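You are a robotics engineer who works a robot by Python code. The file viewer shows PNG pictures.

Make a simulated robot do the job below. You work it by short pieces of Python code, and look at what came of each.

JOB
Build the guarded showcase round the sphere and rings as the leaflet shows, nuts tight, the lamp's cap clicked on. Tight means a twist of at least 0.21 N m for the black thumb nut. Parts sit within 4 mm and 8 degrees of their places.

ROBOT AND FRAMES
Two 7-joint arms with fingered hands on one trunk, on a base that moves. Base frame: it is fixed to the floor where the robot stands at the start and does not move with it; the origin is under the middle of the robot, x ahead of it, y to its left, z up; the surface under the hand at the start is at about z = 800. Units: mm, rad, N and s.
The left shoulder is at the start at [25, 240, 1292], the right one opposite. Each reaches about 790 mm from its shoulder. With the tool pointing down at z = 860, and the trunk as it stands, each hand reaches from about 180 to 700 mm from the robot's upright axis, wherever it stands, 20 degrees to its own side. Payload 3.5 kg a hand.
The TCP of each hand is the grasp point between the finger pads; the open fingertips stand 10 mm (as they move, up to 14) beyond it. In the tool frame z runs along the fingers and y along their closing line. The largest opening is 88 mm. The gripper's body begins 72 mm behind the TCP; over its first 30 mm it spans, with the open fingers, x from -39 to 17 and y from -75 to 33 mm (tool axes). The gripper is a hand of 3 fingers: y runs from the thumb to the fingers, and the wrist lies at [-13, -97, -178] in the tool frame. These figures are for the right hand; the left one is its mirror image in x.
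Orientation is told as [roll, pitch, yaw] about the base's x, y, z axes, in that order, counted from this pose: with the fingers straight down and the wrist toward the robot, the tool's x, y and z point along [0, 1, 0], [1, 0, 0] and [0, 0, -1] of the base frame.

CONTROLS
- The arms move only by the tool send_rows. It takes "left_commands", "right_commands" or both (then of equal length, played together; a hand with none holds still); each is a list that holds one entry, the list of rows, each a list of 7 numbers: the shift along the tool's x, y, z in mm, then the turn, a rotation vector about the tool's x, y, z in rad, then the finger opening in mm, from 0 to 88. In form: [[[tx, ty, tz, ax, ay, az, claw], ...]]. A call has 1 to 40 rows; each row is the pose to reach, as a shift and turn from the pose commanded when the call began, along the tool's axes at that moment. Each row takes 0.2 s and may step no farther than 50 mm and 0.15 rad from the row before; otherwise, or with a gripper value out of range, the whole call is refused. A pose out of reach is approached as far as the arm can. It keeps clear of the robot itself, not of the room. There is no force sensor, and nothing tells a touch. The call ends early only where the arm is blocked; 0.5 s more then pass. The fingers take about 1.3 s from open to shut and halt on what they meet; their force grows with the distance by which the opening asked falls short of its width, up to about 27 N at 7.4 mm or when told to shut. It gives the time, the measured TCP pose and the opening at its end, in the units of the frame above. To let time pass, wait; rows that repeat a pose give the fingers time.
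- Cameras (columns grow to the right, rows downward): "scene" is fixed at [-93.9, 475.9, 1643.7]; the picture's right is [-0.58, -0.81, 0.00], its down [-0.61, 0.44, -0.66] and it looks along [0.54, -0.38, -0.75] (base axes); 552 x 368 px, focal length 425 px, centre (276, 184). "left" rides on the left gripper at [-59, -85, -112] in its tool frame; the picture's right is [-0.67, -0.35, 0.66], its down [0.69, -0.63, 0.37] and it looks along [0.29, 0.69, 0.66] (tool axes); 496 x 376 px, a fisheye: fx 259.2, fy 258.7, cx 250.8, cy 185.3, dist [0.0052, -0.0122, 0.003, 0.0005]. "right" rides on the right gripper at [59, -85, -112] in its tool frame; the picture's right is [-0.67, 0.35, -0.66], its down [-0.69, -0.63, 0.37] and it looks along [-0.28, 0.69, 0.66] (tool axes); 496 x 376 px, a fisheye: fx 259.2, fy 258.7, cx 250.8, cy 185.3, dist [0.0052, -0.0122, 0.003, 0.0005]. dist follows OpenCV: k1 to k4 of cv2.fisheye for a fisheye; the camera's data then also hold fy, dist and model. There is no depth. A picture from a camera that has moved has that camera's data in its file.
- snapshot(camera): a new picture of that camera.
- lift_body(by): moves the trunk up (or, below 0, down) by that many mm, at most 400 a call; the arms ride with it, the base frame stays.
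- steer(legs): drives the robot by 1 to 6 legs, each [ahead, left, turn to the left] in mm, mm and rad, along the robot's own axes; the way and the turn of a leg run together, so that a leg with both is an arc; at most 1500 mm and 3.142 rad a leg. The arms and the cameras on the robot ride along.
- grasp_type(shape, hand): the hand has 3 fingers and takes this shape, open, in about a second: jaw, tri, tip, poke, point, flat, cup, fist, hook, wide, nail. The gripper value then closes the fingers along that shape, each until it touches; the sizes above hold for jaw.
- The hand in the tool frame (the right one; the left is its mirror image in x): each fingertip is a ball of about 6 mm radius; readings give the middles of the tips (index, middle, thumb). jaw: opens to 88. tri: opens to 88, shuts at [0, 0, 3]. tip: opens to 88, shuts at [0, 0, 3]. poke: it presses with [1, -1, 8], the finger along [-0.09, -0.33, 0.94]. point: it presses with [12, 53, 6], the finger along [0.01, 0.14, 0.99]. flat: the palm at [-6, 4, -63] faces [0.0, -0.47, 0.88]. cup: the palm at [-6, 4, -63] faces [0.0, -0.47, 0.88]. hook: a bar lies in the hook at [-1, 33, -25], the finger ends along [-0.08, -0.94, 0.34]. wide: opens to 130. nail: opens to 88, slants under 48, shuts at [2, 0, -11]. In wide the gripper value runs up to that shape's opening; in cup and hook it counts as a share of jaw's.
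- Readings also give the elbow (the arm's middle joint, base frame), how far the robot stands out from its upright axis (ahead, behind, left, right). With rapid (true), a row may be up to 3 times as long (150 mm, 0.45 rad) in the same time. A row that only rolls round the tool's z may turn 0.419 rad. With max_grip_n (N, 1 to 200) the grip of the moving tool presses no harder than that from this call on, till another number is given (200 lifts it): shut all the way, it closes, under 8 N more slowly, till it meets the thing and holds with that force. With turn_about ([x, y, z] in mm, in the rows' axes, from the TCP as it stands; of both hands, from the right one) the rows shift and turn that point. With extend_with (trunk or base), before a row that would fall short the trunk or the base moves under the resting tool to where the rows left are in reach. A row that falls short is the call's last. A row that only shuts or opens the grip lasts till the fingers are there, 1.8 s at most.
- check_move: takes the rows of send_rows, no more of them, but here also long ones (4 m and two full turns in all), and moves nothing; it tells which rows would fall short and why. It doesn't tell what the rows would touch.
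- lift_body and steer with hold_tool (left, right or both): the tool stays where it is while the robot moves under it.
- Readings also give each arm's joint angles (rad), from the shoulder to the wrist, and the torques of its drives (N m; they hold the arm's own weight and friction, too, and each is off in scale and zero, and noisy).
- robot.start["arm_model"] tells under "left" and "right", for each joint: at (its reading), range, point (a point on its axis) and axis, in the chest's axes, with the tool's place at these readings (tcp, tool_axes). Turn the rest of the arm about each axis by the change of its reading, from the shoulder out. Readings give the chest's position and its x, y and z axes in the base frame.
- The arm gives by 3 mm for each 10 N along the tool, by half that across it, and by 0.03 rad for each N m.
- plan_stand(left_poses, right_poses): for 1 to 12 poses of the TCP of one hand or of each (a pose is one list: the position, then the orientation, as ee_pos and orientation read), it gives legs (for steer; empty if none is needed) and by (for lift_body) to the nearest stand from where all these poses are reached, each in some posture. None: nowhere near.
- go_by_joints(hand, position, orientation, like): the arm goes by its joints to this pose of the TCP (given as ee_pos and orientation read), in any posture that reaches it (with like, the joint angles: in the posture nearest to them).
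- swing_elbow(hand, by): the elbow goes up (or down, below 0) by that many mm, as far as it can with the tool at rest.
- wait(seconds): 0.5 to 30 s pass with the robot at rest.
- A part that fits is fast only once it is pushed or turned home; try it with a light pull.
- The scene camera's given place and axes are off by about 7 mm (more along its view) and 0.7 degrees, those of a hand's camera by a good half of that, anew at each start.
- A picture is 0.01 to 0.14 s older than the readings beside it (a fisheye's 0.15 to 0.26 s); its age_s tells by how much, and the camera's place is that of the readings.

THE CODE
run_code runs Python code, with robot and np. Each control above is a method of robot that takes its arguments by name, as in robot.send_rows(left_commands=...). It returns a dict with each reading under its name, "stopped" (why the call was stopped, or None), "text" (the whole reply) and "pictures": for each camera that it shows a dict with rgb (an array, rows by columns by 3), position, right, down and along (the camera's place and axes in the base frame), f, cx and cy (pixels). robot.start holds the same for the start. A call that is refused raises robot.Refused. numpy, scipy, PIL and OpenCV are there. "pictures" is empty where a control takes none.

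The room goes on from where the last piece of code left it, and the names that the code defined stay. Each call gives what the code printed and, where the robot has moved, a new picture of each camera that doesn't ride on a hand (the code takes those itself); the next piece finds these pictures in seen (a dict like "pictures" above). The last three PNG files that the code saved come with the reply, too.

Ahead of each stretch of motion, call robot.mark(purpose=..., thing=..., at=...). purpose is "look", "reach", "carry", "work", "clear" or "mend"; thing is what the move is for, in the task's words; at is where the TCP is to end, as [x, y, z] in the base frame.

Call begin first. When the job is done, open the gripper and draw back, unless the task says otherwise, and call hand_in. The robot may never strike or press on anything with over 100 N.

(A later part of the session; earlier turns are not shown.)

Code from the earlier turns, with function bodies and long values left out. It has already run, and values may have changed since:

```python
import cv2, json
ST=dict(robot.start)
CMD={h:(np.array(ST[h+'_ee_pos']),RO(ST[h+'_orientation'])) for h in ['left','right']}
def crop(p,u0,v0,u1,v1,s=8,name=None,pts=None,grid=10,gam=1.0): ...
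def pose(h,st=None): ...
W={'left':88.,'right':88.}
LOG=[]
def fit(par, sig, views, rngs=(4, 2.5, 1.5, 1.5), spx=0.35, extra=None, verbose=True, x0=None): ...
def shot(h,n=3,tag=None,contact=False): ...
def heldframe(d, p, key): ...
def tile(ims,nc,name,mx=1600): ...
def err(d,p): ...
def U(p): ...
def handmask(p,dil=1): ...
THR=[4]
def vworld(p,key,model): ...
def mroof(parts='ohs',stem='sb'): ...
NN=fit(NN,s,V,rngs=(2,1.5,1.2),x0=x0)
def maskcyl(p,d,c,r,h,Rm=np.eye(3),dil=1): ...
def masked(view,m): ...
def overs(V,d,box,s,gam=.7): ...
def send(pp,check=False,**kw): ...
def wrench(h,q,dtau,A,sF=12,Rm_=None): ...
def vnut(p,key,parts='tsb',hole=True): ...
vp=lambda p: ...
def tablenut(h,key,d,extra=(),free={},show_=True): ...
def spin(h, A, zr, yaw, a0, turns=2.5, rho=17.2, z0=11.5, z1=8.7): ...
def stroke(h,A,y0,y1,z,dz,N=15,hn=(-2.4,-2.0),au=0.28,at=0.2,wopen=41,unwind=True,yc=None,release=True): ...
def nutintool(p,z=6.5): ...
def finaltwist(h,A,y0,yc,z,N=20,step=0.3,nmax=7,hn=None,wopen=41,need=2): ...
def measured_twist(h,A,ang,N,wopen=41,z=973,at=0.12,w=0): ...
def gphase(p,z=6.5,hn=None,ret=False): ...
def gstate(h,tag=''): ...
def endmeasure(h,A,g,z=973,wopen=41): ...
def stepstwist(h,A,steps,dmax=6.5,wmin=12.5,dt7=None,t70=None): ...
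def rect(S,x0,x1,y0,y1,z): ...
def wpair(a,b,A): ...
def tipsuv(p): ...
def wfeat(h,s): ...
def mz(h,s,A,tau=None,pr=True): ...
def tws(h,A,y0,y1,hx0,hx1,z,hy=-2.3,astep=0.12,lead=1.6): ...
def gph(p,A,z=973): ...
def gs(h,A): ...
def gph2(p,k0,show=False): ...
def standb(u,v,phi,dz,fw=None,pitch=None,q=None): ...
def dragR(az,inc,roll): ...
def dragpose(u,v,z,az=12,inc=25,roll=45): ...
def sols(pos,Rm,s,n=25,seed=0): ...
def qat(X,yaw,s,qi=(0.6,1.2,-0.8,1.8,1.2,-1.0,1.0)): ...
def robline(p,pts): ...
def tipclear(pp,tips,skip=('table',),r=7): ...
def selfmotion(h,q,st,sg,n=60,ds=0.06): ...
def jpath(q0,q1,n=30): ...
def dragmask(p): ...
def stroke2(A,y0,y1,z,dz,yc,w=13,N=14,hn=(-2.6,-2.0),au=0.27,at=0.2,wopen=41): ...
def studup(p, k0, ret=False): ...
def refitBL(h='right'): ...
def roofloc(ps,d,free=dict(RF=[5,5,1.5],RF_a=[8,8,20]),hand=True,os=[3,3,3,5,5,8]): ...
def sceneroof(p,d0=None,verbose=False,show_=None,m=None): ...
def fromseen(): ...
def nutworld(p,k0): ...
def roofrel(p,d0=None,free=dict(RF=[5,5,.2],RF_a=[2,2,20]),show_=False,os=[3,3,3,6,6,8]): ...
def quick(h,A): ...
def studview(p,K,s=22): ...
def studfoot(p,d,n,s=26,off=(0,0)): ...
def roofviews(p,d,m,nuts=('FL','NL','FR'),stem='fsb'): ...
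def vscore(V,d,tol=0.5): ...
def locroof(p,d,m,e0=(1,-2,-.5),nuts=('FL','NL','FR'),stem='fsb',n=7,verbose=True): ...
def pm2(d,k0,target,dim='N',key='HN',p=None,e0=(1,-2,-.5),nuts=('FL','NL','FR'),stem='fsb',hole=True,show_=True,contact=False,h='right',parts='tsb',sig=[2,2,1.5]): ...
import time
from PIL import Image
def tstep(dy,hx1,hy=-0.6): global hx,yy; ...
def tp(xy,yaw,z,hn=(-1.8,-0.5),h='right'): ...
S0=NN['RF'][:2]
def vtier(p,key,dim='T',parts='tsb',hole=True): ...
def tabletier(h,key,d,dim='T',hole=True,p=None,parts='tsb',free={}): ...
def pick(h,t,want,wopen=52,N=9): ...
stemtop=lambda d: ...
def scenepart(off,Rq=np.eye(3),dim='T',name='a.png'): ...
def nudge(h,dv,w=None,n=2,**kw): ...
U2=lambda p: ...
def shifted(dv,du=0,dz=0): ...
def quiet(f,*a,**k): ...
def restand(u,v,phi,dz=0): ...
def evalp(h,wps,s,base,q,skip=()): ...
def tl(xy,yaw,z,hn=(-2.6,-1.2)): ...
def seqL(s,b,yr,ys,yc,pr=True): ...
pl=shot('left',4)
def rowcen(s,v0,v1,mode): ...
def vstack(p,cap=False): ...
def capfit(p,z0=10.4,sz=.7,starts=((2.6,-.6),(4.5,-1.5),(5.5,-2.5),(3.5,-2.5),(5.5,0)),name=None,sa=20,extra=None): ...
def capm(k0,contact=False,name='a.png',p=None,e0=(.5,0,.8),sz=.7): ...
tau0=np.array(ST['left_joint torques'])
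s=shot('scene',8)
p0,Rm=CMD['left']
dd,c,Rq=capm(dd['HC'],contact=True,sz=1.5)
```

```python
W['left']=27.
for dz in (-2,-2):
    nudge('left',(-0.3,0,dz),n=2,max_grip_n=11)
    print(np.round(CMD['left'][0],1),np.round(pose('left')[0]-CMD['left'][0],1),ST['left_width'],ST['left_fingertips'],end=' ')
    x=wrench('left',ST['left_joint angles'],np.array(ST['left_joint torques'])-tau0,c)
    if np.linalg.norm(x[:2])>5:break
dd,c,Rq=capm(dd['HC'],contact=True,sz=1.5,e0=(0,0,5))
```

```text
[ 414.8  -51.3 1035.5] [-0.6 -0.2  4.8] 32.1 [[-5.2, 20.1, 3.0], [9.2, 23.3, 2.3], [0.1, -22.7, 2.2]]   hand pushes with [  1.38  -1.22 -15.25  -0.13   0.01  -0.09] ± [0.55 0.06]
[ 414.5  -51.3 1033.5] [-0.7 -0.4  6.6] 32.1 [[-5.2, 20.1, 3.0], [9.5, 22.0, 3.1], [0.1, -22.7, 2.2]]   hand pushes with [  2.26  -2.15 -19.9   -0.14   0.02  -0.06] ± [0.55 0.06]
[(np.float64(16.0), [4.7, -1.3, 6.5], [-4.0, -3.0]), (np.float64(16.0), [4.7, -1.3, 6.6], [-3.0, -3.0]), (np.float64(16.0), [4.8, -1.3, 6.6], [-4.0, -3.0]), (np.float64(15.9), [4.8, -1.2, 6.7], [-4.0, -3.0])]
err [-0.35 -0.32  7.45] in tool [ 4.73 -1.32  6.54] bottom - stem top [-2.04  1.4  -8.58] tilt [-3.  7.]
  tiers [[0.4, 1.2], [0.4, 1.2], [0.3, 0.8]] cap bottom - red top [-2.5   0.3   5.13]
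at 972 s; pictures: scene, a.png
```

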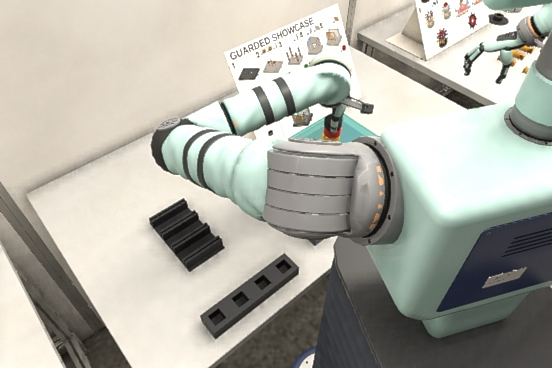

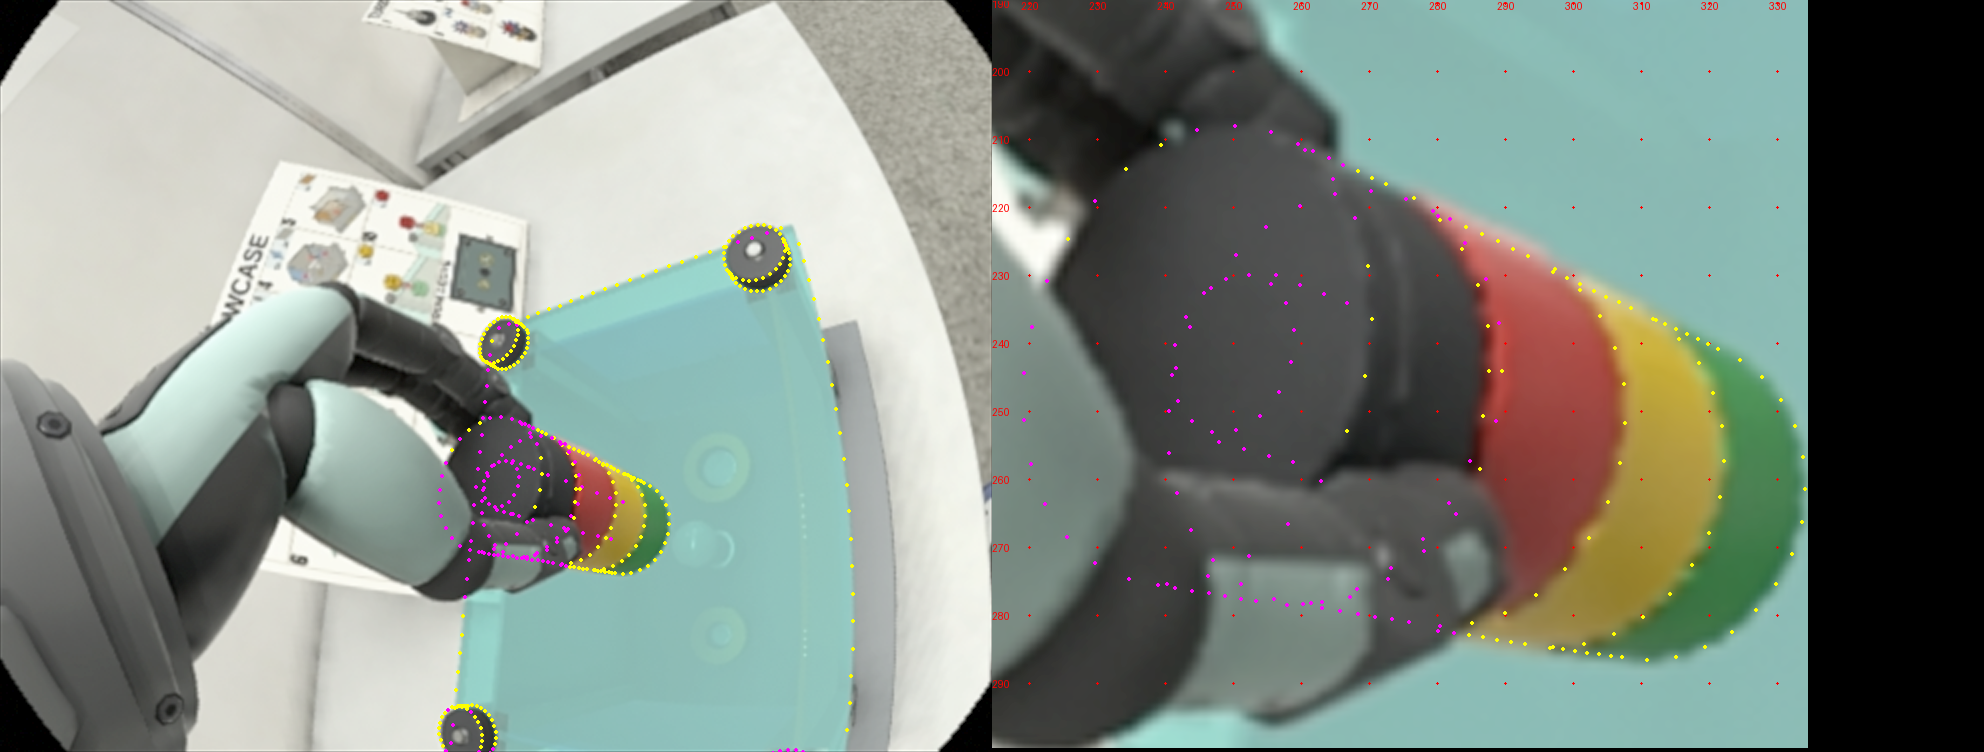

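```python
W['left']=26.
fz=x[2]
for dz in (-2.5,-2.5):
    nudge('left',(-0.4,0.3,dz),n=2,max_grip_n=14)
    print(np.round(CMD['left'][0],1),np.round(pose('left')[0]-CMD['left'][0],1),ST['left_width'],ST['left_fingertips'],end=' ')
    x=wrench('left',ST['left_joint angles'],np.array(ST['left_joint torques'])-tau0,c)
    if np.linalg.norm(x[:2])>6 or x[2]>fz-1:break
    fz=x[2]
dd,c,Rq=capm(dd['HC'],contact=True,sz=1.5,e0=(0,0,9))
tile([crop(LOG[i],255,205,315,275,10,grid=0,gam=.7) for i in (dd['_p']['id']-2,dd['_p']['id']-1,dd['_p']['id'])],3,'b.png',mx=1900)
```

```text
[ 414.1  -51.  1031. ] [ 0.2 -1.1  7.8] 32.1 [[-4.8, 18.8, 3.2], [9.5, 22.0, 3.1], [0.1, -22.7, 2.2]]   hand pushes with [  1.45   0.63 -22.76  -0.27   0.01  -0.08] ± [0.55 0.06]
[ 413.7  -50.7 1028.5] [-0.4 -1.5  9.6] 32.0 [[-4.8, 18.8, 3.2], [9.5, 22.0, 3.1], [0.1, -22.7, 2.2]]   hand pushes with [  2.45  -0.02 -27.54  -0.24   0.01  -0.07] ± [0.56 0.06]
[(np.float64(16.1), [5.2, -1.6, 4.5], [6.0, 3.0]), (np.float64(15.9), [5.3, -1.4, 4.7], [5.0, 3.0]), (np.float64(13.7), [5.2, -1.6, 4.5], [-9.0, 7.0]), (np.float64(6.3), [3.5, -1.2, 5.4], [-16.0, 3.0])]
err [ 0.03 -0.69 11.07] in tool [ 5.22 -1.58  4.51] bottom - stem top [-2.24  2.12 -7.94] tilt [-2. -1.]
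  tiers [[0.6, 1.8], [0.6, 1.5], [0.7, 1.1]] cap bottom - red top [-3.18  0.73  5.77]
at 974 s; pictures: scene, a.png, b.png
```

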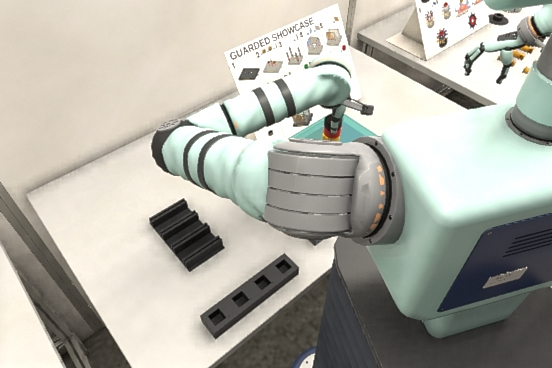

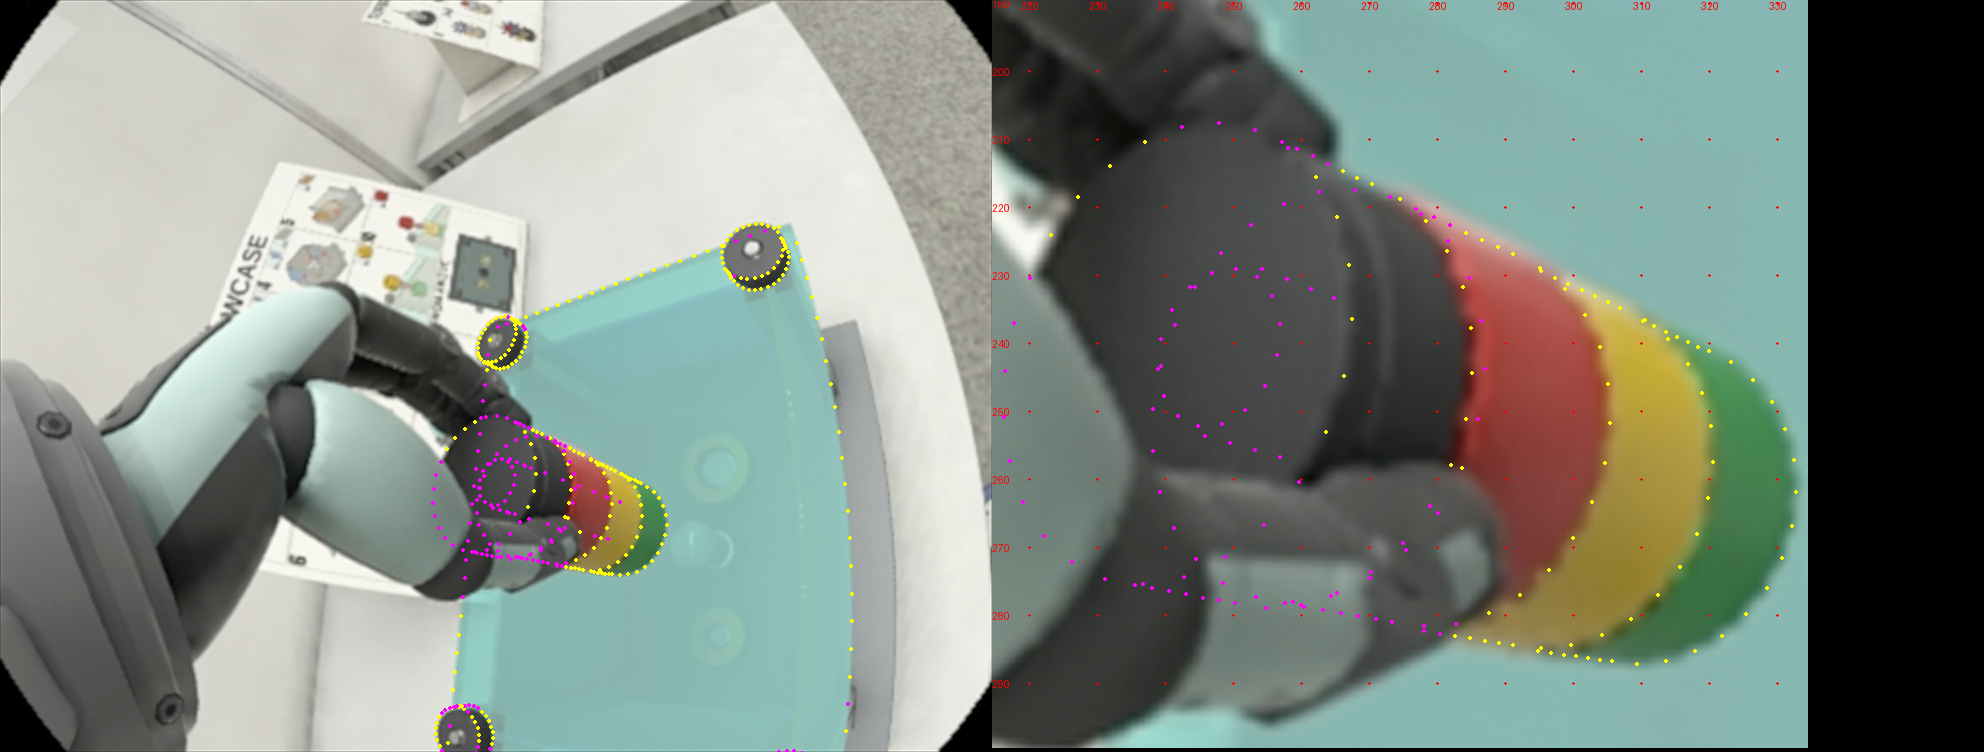

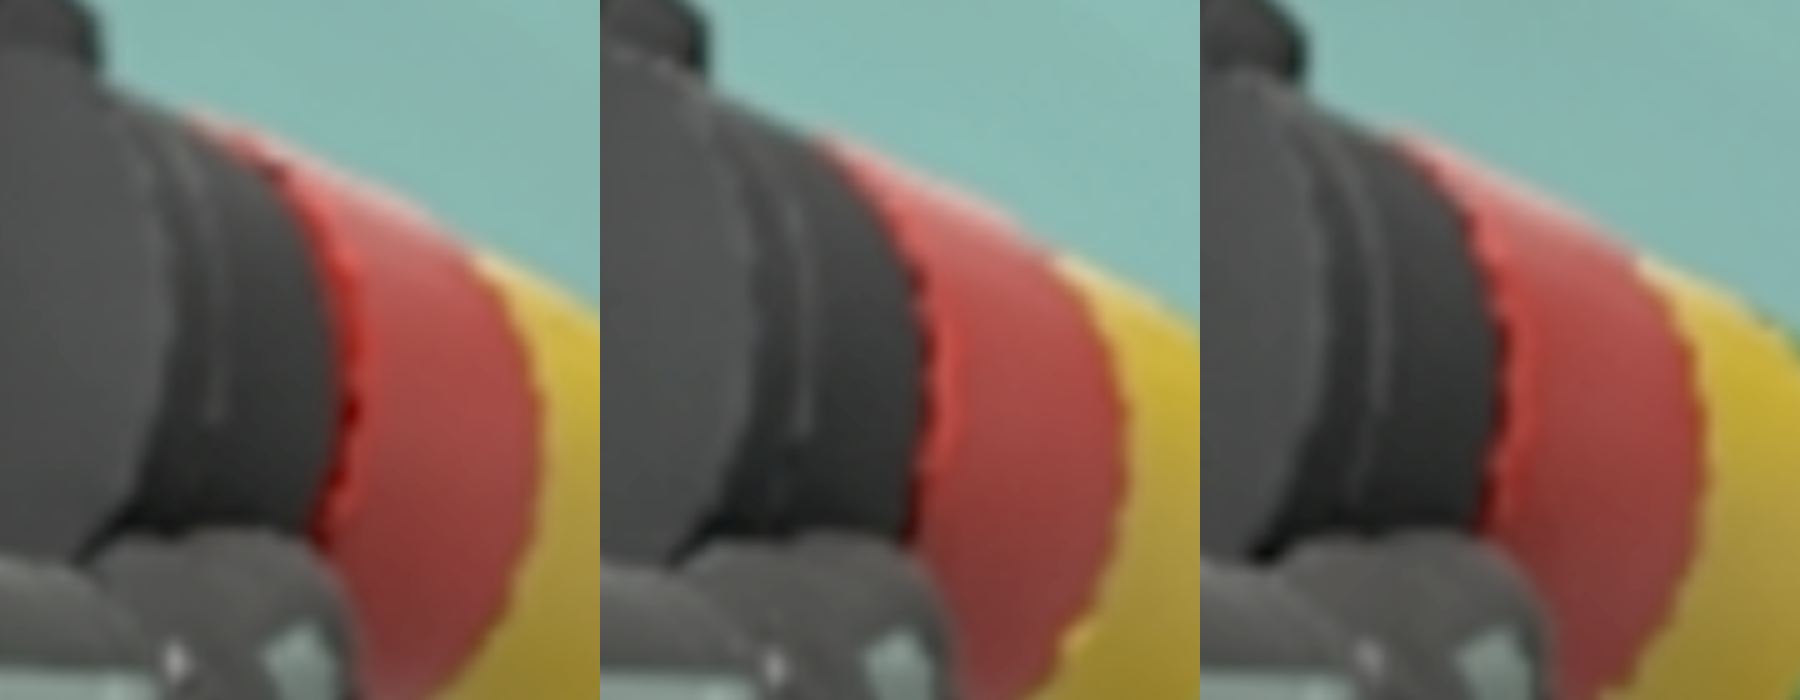

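```python
W['left']=29.
nudge('left',(1.0,-0.3,11.5),n=4,max_grip_n=9)
for dz in (0,2.5,2,1.5,1.5):
    if dz:nudge('left',(0,0,dz),n=2)
    print(np.round(CMD['left'][0],1),np.round(pose('left')[0]-CMD['left'][0],1),ST['left_width'],end=' ')
    x=wrench('left',ST['left_joint angles'],np.array(ST['left_joint torques'])-tau0,c)
    if x[2]>3.5:break
dd,c,Rq=capm((5.2,-1,8.5),contact=True,sz=2,e0=(0,0,0))
tile([crop(LOG[i],255,205,315,275,10,grid=0,gam=.7) for i in (dd['_p']['id']-3,dd['_p']['id']-1,dd['_p']['id'])],3,'b.png',mx=1900)
```

```text
[ 414.7  -51.  1040. ] [-0.1 -1.7  0.6] 31.3   hand pushes with [ 0.84  1.98 -0.07 -0.06  0.03  0.03] ± [0.55 0.06]
[ 414.7  -51.  1042.5] [ 0.2 -1.  -1. ] 30.9   hand pushes with [0.42 2.82 3.6  0.01 0.03 0.1 ] ± [0.55 0.06]
[(np.float64(16.0), [4.3, -1.9, 6.6], [-2.0, -1.0]), (np.float64(15.9), [4.2, -2.1, 6.5], [-1.0, -1.0]), (np.float64(15.9), [4.2, -2.1, 6.4], [-1.0, -1.0]), (np.float64(15.8), [4.2, -2.2, 6.4], [-1.0, -1.0])]
err [-0.5  -0.78 -0.47] in tool [ 4.27 -1.95  6.63] bottom - stem top [-2.76  1.48 -7.57] tilt [ 1. -2.]
  tiers [[0.5, 1.2], [0.3, 1.0], [0.3, 0.4]] cap bottom - red top [-3.31  0.75  6.14]
at 976 s; pictures: scene, a.png, b.png
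```

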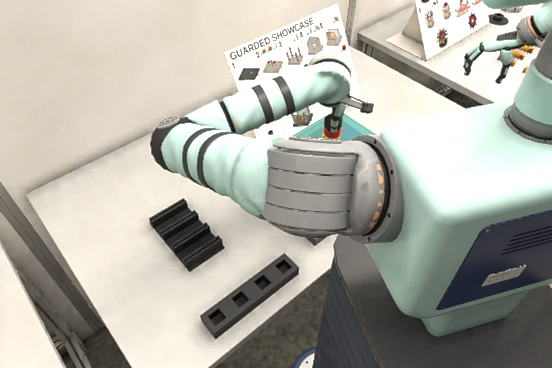

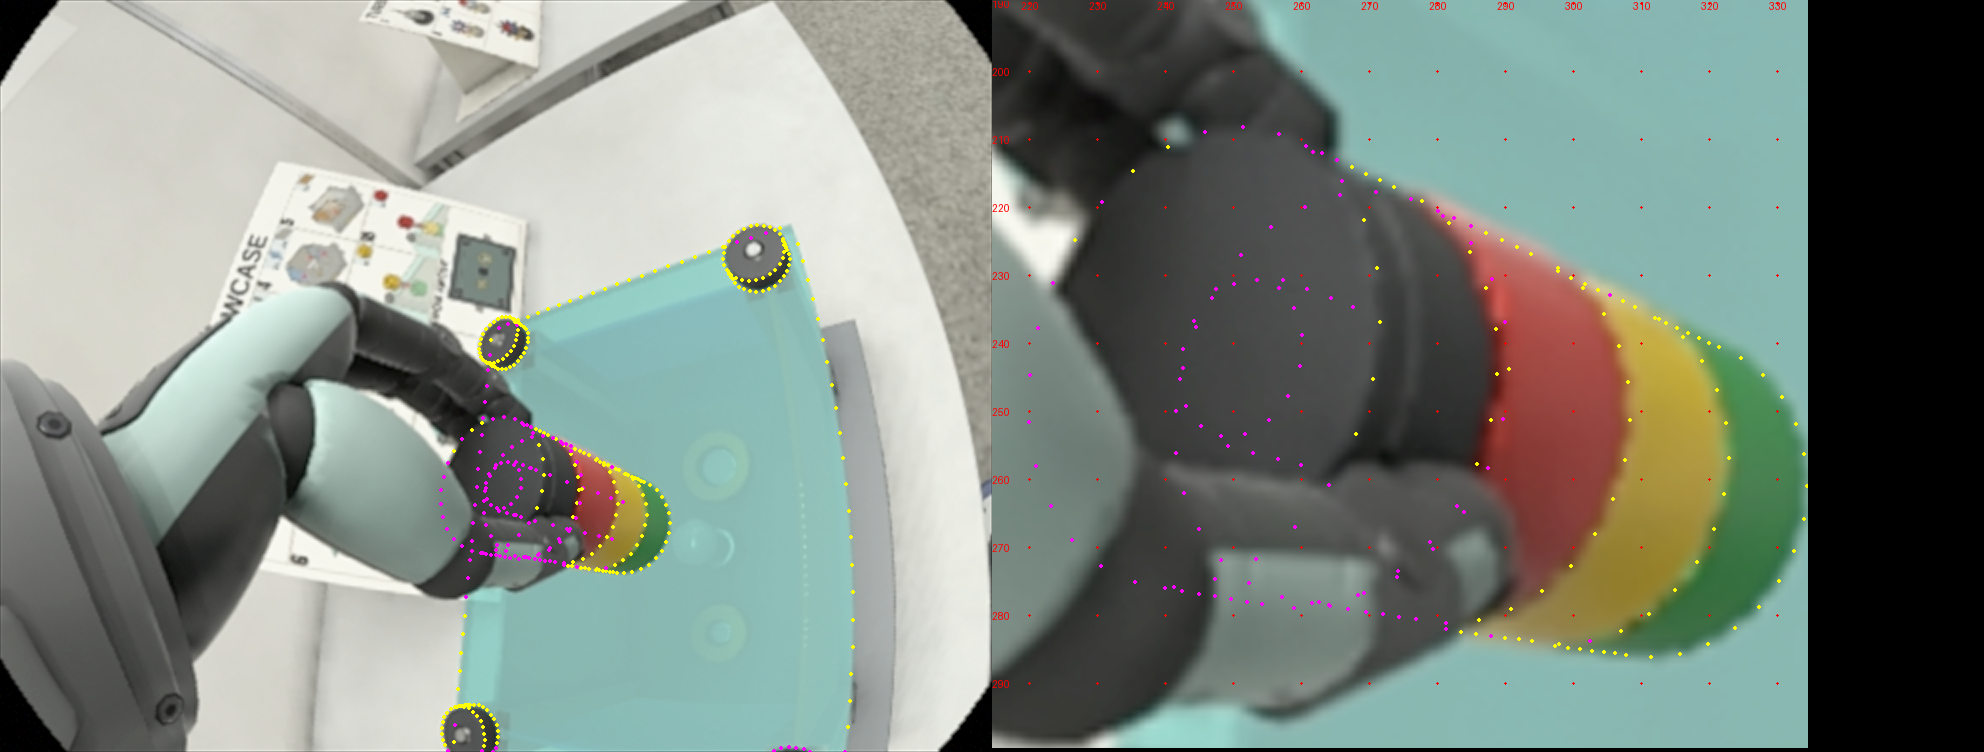

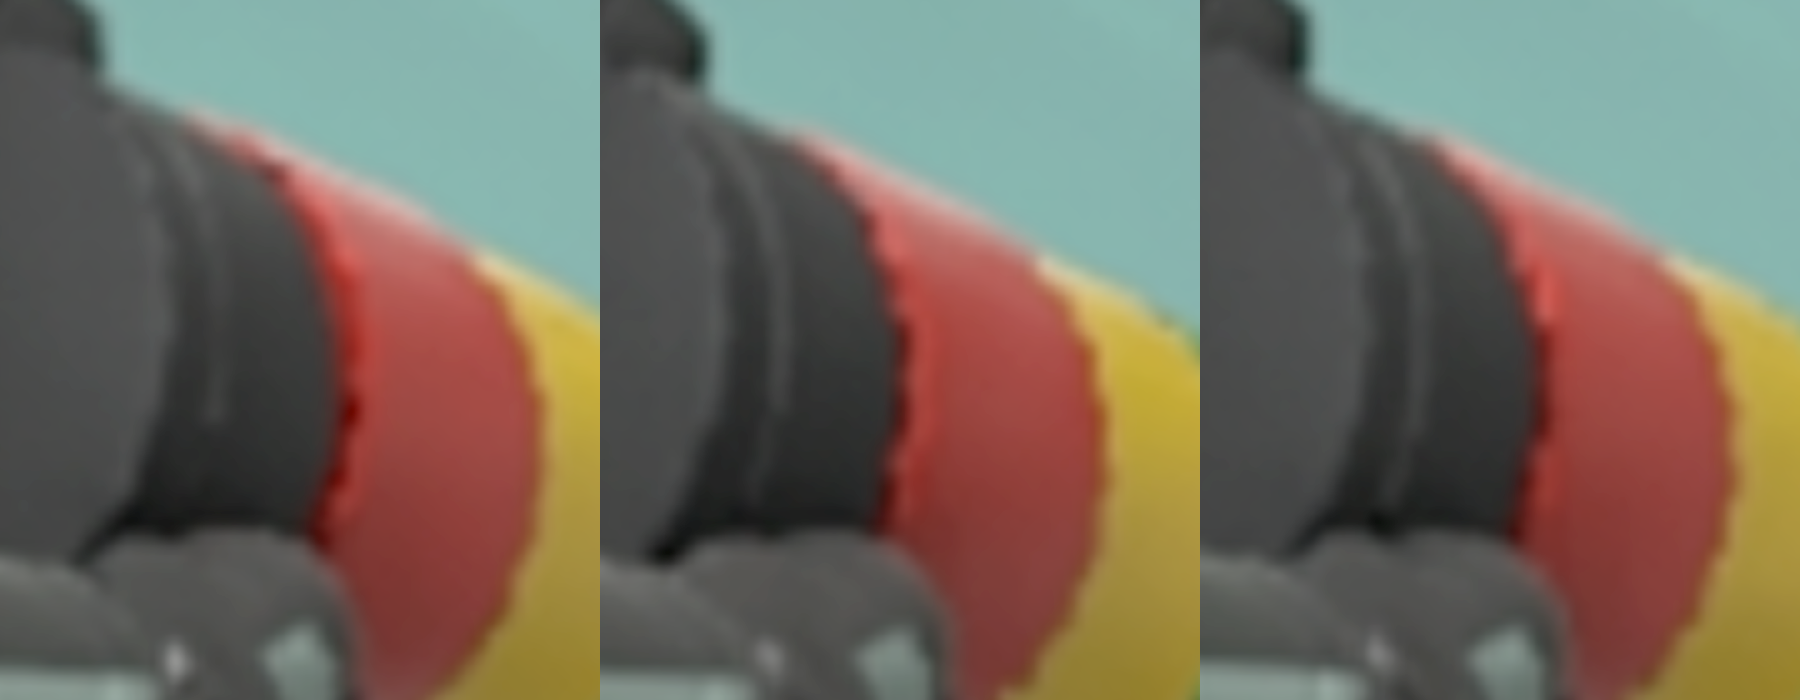

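```python
nudge('left',(-0.1,-1.0,1.0),n=2);time.sleep(.3)
x=wrench('left',ST['left_joint angles'],np.array(ST['left_joint torques'])-tau0,c)
dd,c,Rq=capm(dd['HC'],contact=True,sz=2,e0=(0,0,-1))
x=wrench('left',ST['left_joint angles'],np.array(ST['left_joint torques'])-tau0,c)
tile([crop(LOG[i],255,205,315,275,10,grid=0,gam=.7) for i in (dd['_p']['id']-4,dd['_p']['id']-1,dd['_p']['id'])],3,'b.png',mx=1900)
```

```text
hand pushes with [1.44 0.88 7.35 0.01 0.02 0.07] ± [0.54 0.06]
[(np.float64(15.3), [3.9, -3.1, 5.8], [7.0, -1.0]), (np.float64(15.3), [3.9, -3.1, 5.8], [7.0, -1.0]), (np.float64(15.2), [4.0, -3.0, 5.8], [7.0, -1.0]), (np.float64(15.2), [4.0, -2.9, 6.0], [6.0, -1.0])]
err [-0.29  0.46 -1.23] in tool [ 3.92 -3.11  5.77] bottom - stem top [-3.65  2.4  -6.48] tilt [ 8. -8.]
  tiers [[0.6, 1.5], [0.5, 1.4], [0.6, 0.7]] cap bottom - red top [-4.45  1.37  7.23]
  hand pushes with [1.47 0.86 7.36 0.01 0.02 0.07] ± [0.54 0.06]
at 977 s; pictures: scene, a.png, b.png
```

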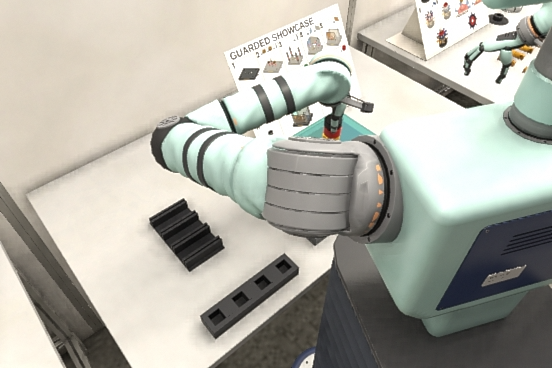

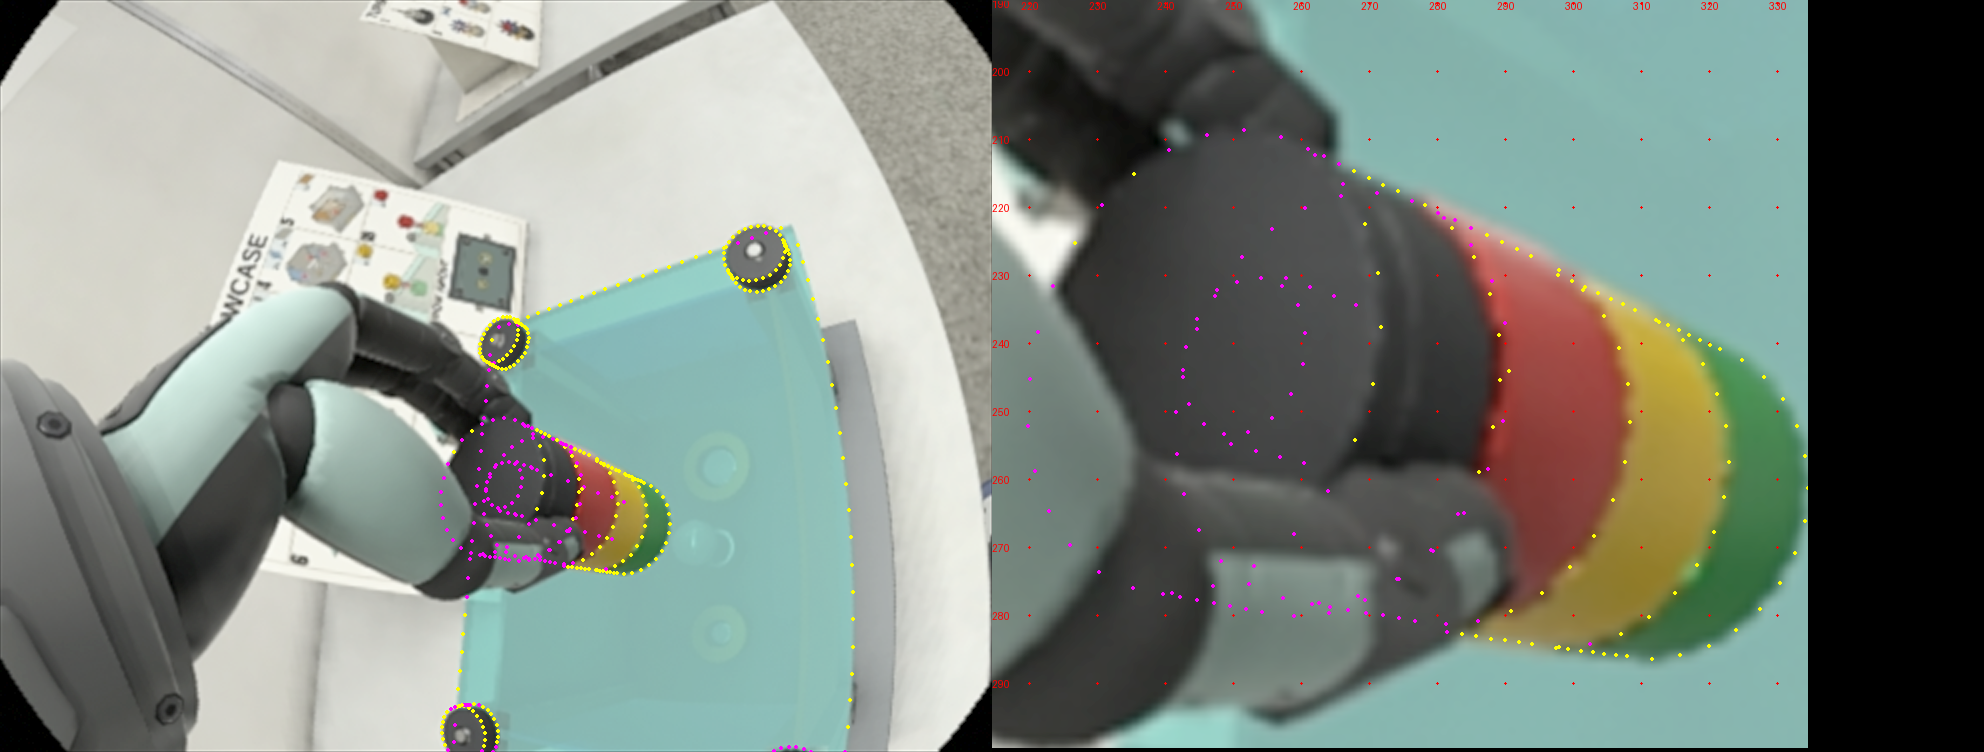

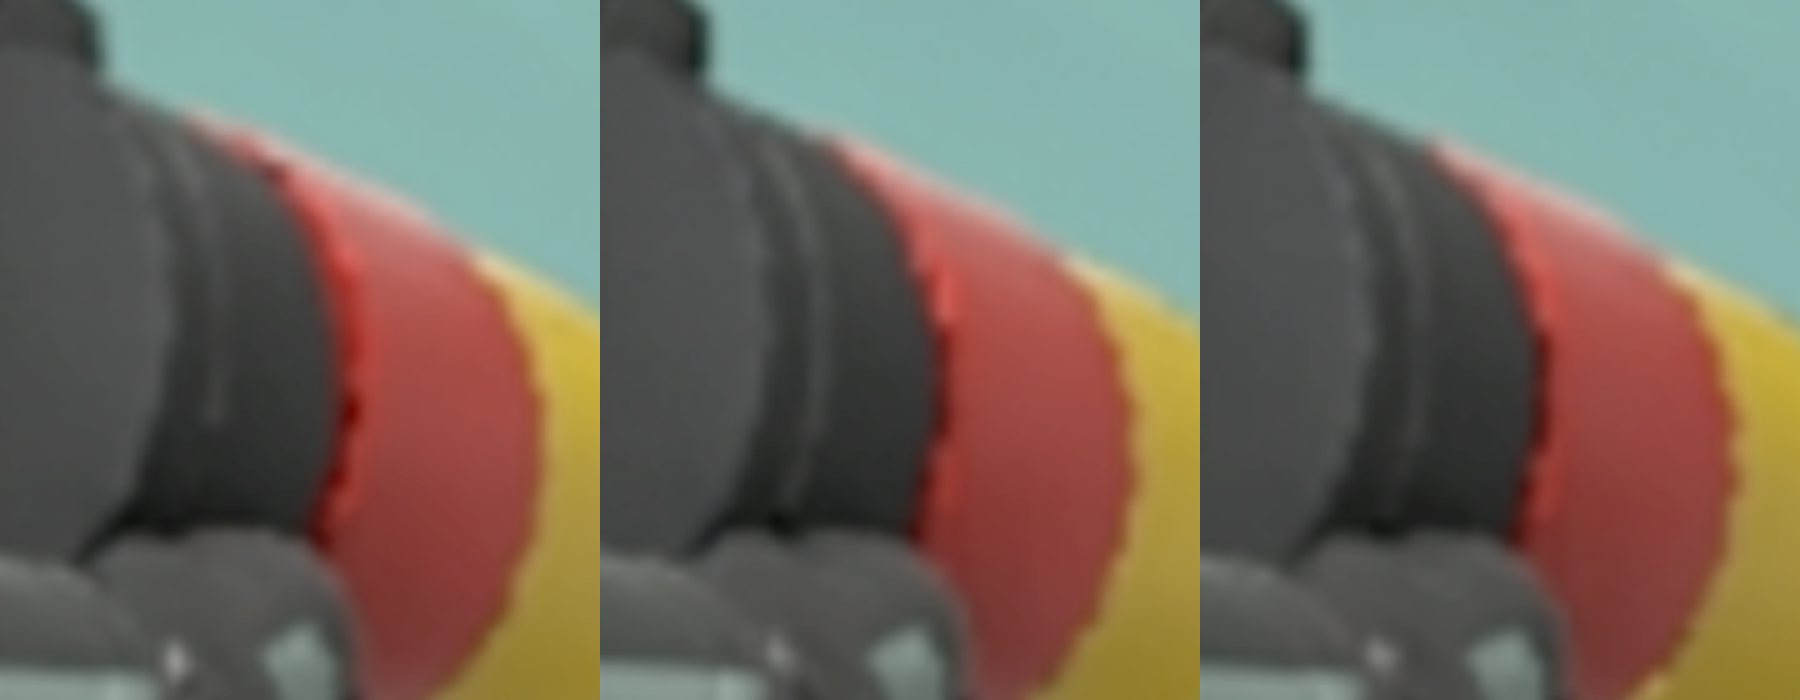

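```python
robot.mark(purpose='clear',thing='lamp cap',at=[380.,60.,1130.])
p0,Rm=CMD['left']
send({'left':[(p0+[0,0,-2.5],Rm,29.),(p0+[0,0,-3],Rm,40.),(p0+[0,0,-3],Rm,50.),(p0+[0,0,-2],Rm,57.),(p0+[0,0,8],Rm,60.),(p0+[0,0,24],Rm,60.),(p0+[-6,8,34],Rm,60.)]},max_grip_n=200)
time.sleep(.5)
p=shot('left',6);print(ST['left_width'])
d2,V=roofrel(p)
pr=shot('right',6)
try:d3,V3=roofrel(pr)
except Exception as e:print(e)
tile([overs(V,d2,(0,0,496,376),2),Image.fromarray(p['rgb']).resize((992,752),Image.LANCZOS)],2,'a.png',mx=1984)
overs(V3,d3,(0,0,260,190),5).save('b.png')
```

```text
61.9
493 left yaw -0.9 roof-plate uv [  0.77   0.24 135.55] [-0.1 -0.6  0.7] n [59, 24] rms [0.22, 0.18] own [ 1.6 -2.5 -3.2 -0.3 -0.5 -1. ]
494 right yaw 0.41 roof-plate uv [  3.92   2.43 135.53] [0.3 1.3 3.3] n [47, 47] rms [0.21, 0.15] own [-3.3 -1.   2.8 -0.6 -4.8 -2.9]
at 979 s; pictures: scene, a.png, b.png
```

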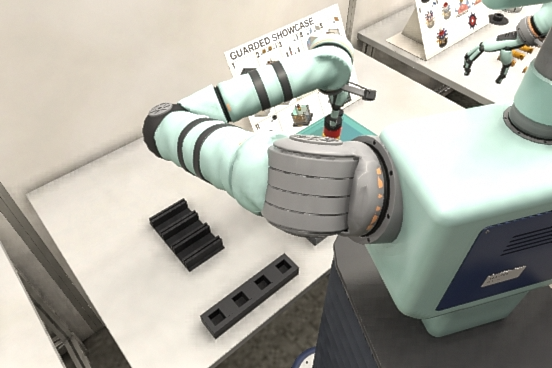

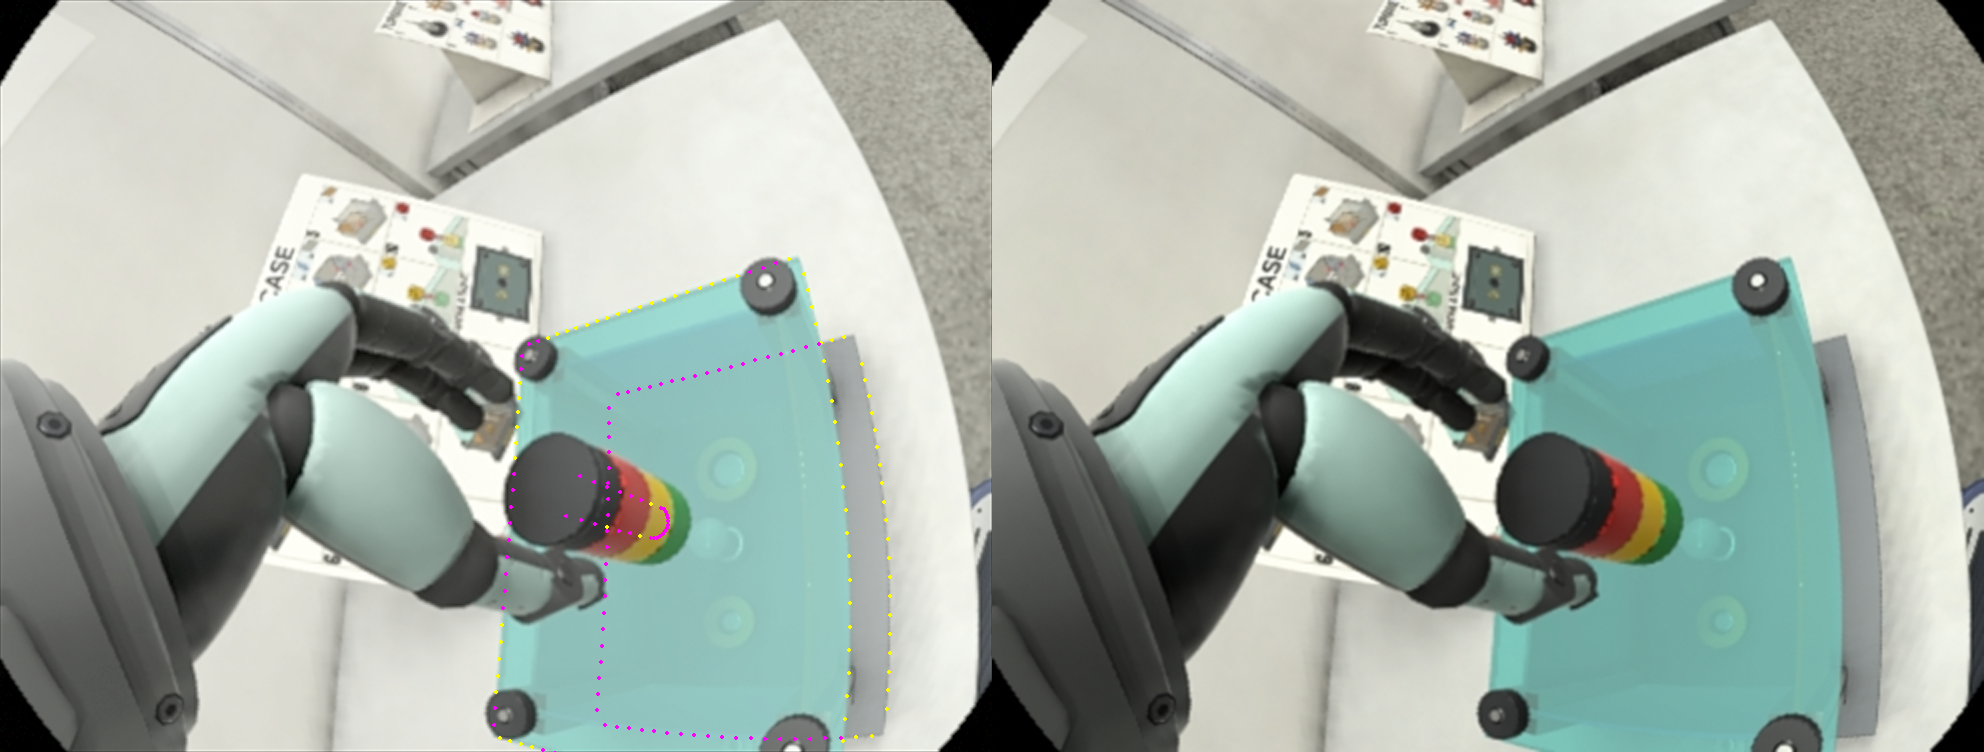

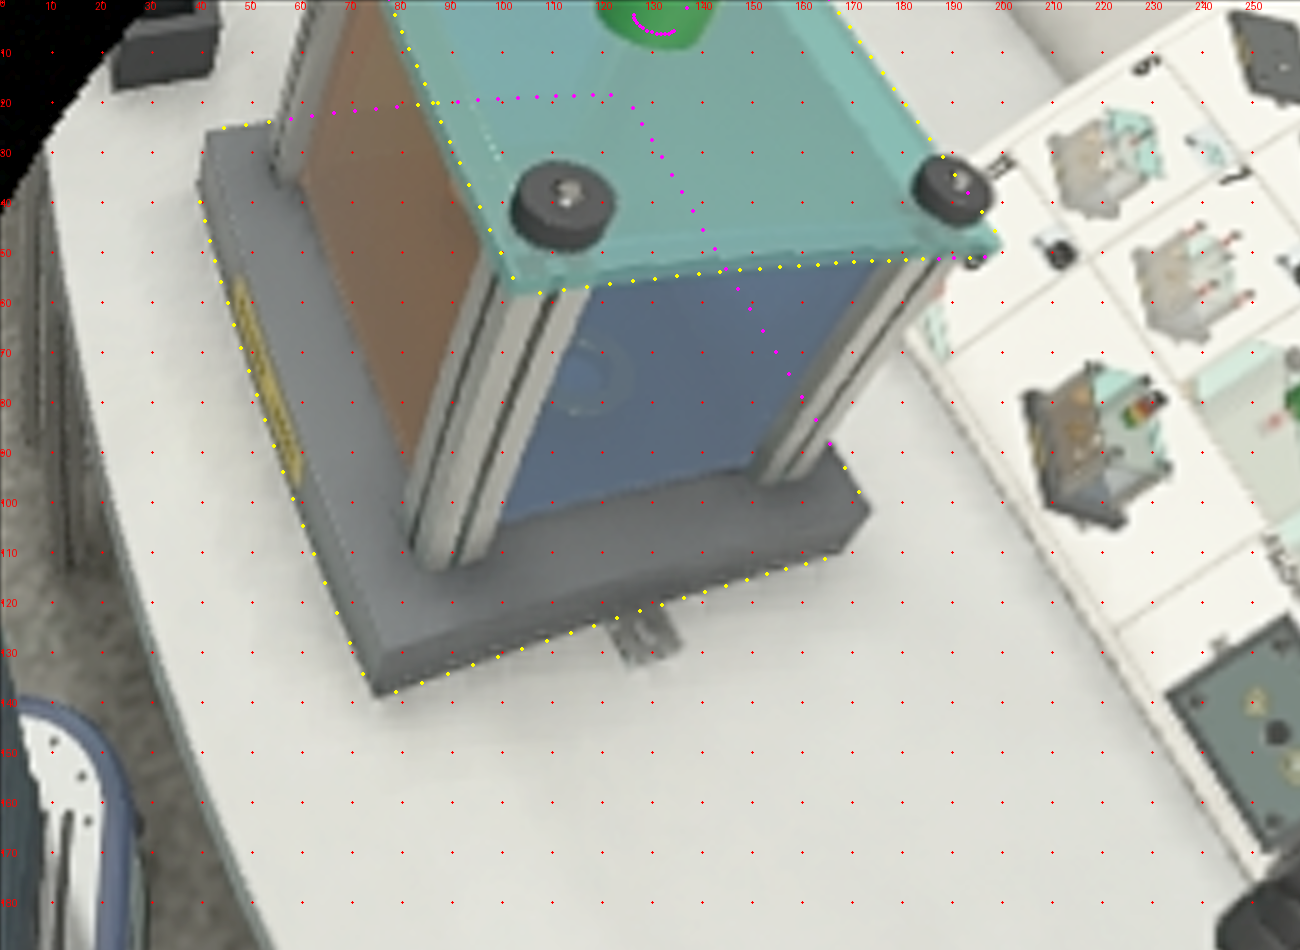

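```python
old=[q for q in LOG[468:] if q['h']=='right'];print([(q['id'],np.round(q['tcp'],1)) for q in old])
for q in old[1:]:roofrel(q)
roofrel(pl)
def shift(a,b,box):
    u0,v0,u1,v1=box;A=cv2.cvtColor(a['rgb'],cv2.COLOR_RGB2GRAY).astype(np.float32);B=cv2.cvtColor(b['rgb'],cv2.COLOR_RGB2GRAY).astype(np.float32)
    M=np.array([[1,0,u0],[0,1,v0]],np.float32);cc,M=cv2.findTransformECC(A[v0:v1,u0:u1].copy(),B,M,cv2.MOTION_TRANSLATION,(3,100,1e-5),None,1);return np.round(M[:,2]-[u0,v0],2),round(cc,3)
a,b=old[1],old[-1]
for nm,bx in(('NRnut',(97,28,128,60)),('FRnut',(178,26,202,52)),('plateNR',(62,118,95,145)),('plateFR',(158,90,180,115)),('plateNL',(34,18,54,42))):print(nm,shift(a,b,bx))
sc=[q for q in LOG[430:] if q['h']=='scene'];s=shot('scene',8)
print([q['id'] for q in sc])
for q in sc[-6:]:
    print(q['id'],'FRnut',shift(q,s,(334,106,346,119)),'edge',shift(q,s,(345,112,372,136)),'leaflet',shift(q,s,(225,40,255,62)),'rack',shift(q,s,(200,270,270,338)))
tile([crop(sc[-4],300,95,380,145,10,grid=0),crop(s,300,95,380,145,10,grid=0)],2,'a.png')
```

```text
[(468, array([ 397.8, -110.3, 1135.5])), (477, array([ 312.7, -417.8, 1077.7])), (494, array([ 312.2, -418.1, 1077.3]))]
477 right yaw 0.41 roof-plate uv [  3.97   2.43 135.53] [0.2 1.3 3.9] n [46, 47] rms [0.22, 0.16] own [-3.6 -1.2  2.6 -1.3 -3.9 -2.6]
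494 right yaw 0.41 roof-plate uv [  3.92   2.43 135.53] [0.3 1.3 3.3] n [47, 47] rms [0.21, 0.15] own [-3.3 -1.   2.8 -0.6 -4.8 -2.9]
470 left yaw -0.9 roof-plate uv [  2.16  -1.01 135.48] [-1.1 -0.1  2.1] n [59, 35] rms [0.24, 0.27] own [-0.7  0.8  0.8  1.4  0.7  2.7]
NRnut (array([0.11, 0.13]), 0.995)
FRnut (array([0.08, 0.05]), 0.993)
plateNR (array([ 0.08, -0.1 ]), 0.996)
plateFR (array([0.02, 0.01]), 0.999)
plateNL (array([0.09, 0.05]), 0.998)
[431, 435, 439, 443, 447, 448, 454, 455, 467, 469, 476, 486]
454 FRnut (array([2.33, 3.33]), 0.563) edge (array([-0.31, -0.13]), 0.993) leaflet (array([-0., -0.]), 0.999) rack (array([ 0.02, -0.05]), 0.999)
455 FRnut (array([2.34, 3.36]), 0.565) edge (array([-0.23, -0.05]), 0.994) leaflet (array([-0., -0.]), 0.999) rack (array([ 0.02, -0.05]), 0.999)
Traceback (most recent call last):
  File "code451", line 12, in <module>
    print(q['id'],'FRnut',shift(q,s,(334,106,346,119)),'edge',shift(q,s,(345,112,372,136)),'leaflet',shift(q,s,(225,40,255,62)),'rack',shift(q,s,(200,270,270,338)))
                          ~~~~~^^^^^^^^^^^^^^^^^^^^^^^
  File "code451", line 6, in shift
    M=np.array([[1,0,u0],[0,1,v0]],np.float32);cc,M=cv2.findTransformECC(A[v0:v1,u0:u1].copy(),B,M,cv2.MOTION_TRANSLATION,(3,100,1e-5),None,1);return np.round(M[:,2]-[u0,v0],2),round(cc,3)
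                                                    ~~~~~~~~~~~~~~~~~~~~^^^^^^^^^^^^^^^^^^^^^^^^^^^^^^^^^^^^^^^^^^^^^^^^^^^^^^^^^^^^^^^^^^^^^^
cv2.error: OpenCV(4.12.0) /io/opencv/modules/video/src/ecc.cpp:589: error: (-7:Iterations do not converge) The algorithm stopped before its convergence. The correlation is going to be minimized. Images may be uncorrelated or non-overlapped in function 'findTransformECC'
at 979 s; pictures: none, as the robot has not moved
```

```python
d=dict(NN);d['RF']=np.array([NN['RF'][0],NN['RF'][1],964.8]);d['_c']=np.array(d['RF']);VV=[];fr={'RF':[5,5,1.],'RF_a':[3,3,20]}
for i in (446,468,470,477,493):
    q=LOG[i];(di,Vi),txt=quiet(roofrel,q);k='o%d'%i;d[k]=di[k];fr[k]=[3,3,3,6,6,8]
    handmask(q);m=q['mask'].copy();LOG[i]['mask']=np.zeros_like(m)
    if i>446:m=m|maskcyl(q,di,di['RF'],21,84,np.eye(3))
    VV+=[masked(vworld(q,'RF',mroof('o','s')),m),Vi[1]]+roofviews(q,di,m,('FL','NL','FR','NR'),'s')[1:]
THR[0]=3;dj=fit(d,fr,VV,rngs=(3,2,1.5,1.2),verbose=False);THR[0]=4
print('roof - plate uv',np.round(U(dj['RF']-dj['B']),2),np.round(dj['RF_a'],1),{k:np.round(dj[k],1).tolist() for k in fr if k[0]=='o'})
q=LOG[493];handmask(q);m=q['mask'].copy();LOG[493]['mask']=np.zeros_like(m)
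dj.update(K1=np.array([.35,.9]),K2=np.array([.3,.7]),K3=np.array([.4,.4]),TH=21.43,K4=np.array([0,0,66.]))
Vs=masked(vworld(q,'RF',vstack(q,cap=True)),m);THR[0]=3
dk=fit(dj,dict(K1=1.,K2=1.,K3=1.,K4=[.7,.7,3],C_r=.5,C_h=.5,TH=.3),[Vs],rngs=(3,2,1.5),verbose=False);THR[0]=4
print({k:np.round(dk[k],2) for k in('K1','K2','K3','K4','TH','C_r','C_h')},'gap',dk['K4'][2]-3*dk['TH'])
tile([overs([Vs],dk,(245,205,355,295),8),crop(q,245,205,355,295,8,grid=0,gam=.7)],2,'a.png',mx=1800)
```

```text
roof - plate uv [  0.34   0.16 135.15] [-0.8 -2.4  1.1] {'o446': [-0.2, 0.4, -2.7, 0.8, 9.2, -1.2], 'o468': [0.7, 1.0, -0.5, 3.3, -0.1, 1.9], 'o470': [-0.2, -0.1, -2.1, -0.1, -0.7, -1.0], 'o477': [0.9, -1.6, 0.4, 1.1, 2.4, 1.9], 'o493': [1.2, -2.7, -3.9, -0.4, -1.8, -0.3]}
{'K1': array([0.61, 0.71]), 'K2': array([0.22, 0.53]), 'K3': array([0.07, 0.12]), 'K4': array([-0.02,  0.2 , 67.28]), 'TH': np.float64(21.61), 'C_r': np.float64(19.68), 'C_h': np.float64(16.31)} gap 2.450681888455563
at 979 s; pictures: a.png
```

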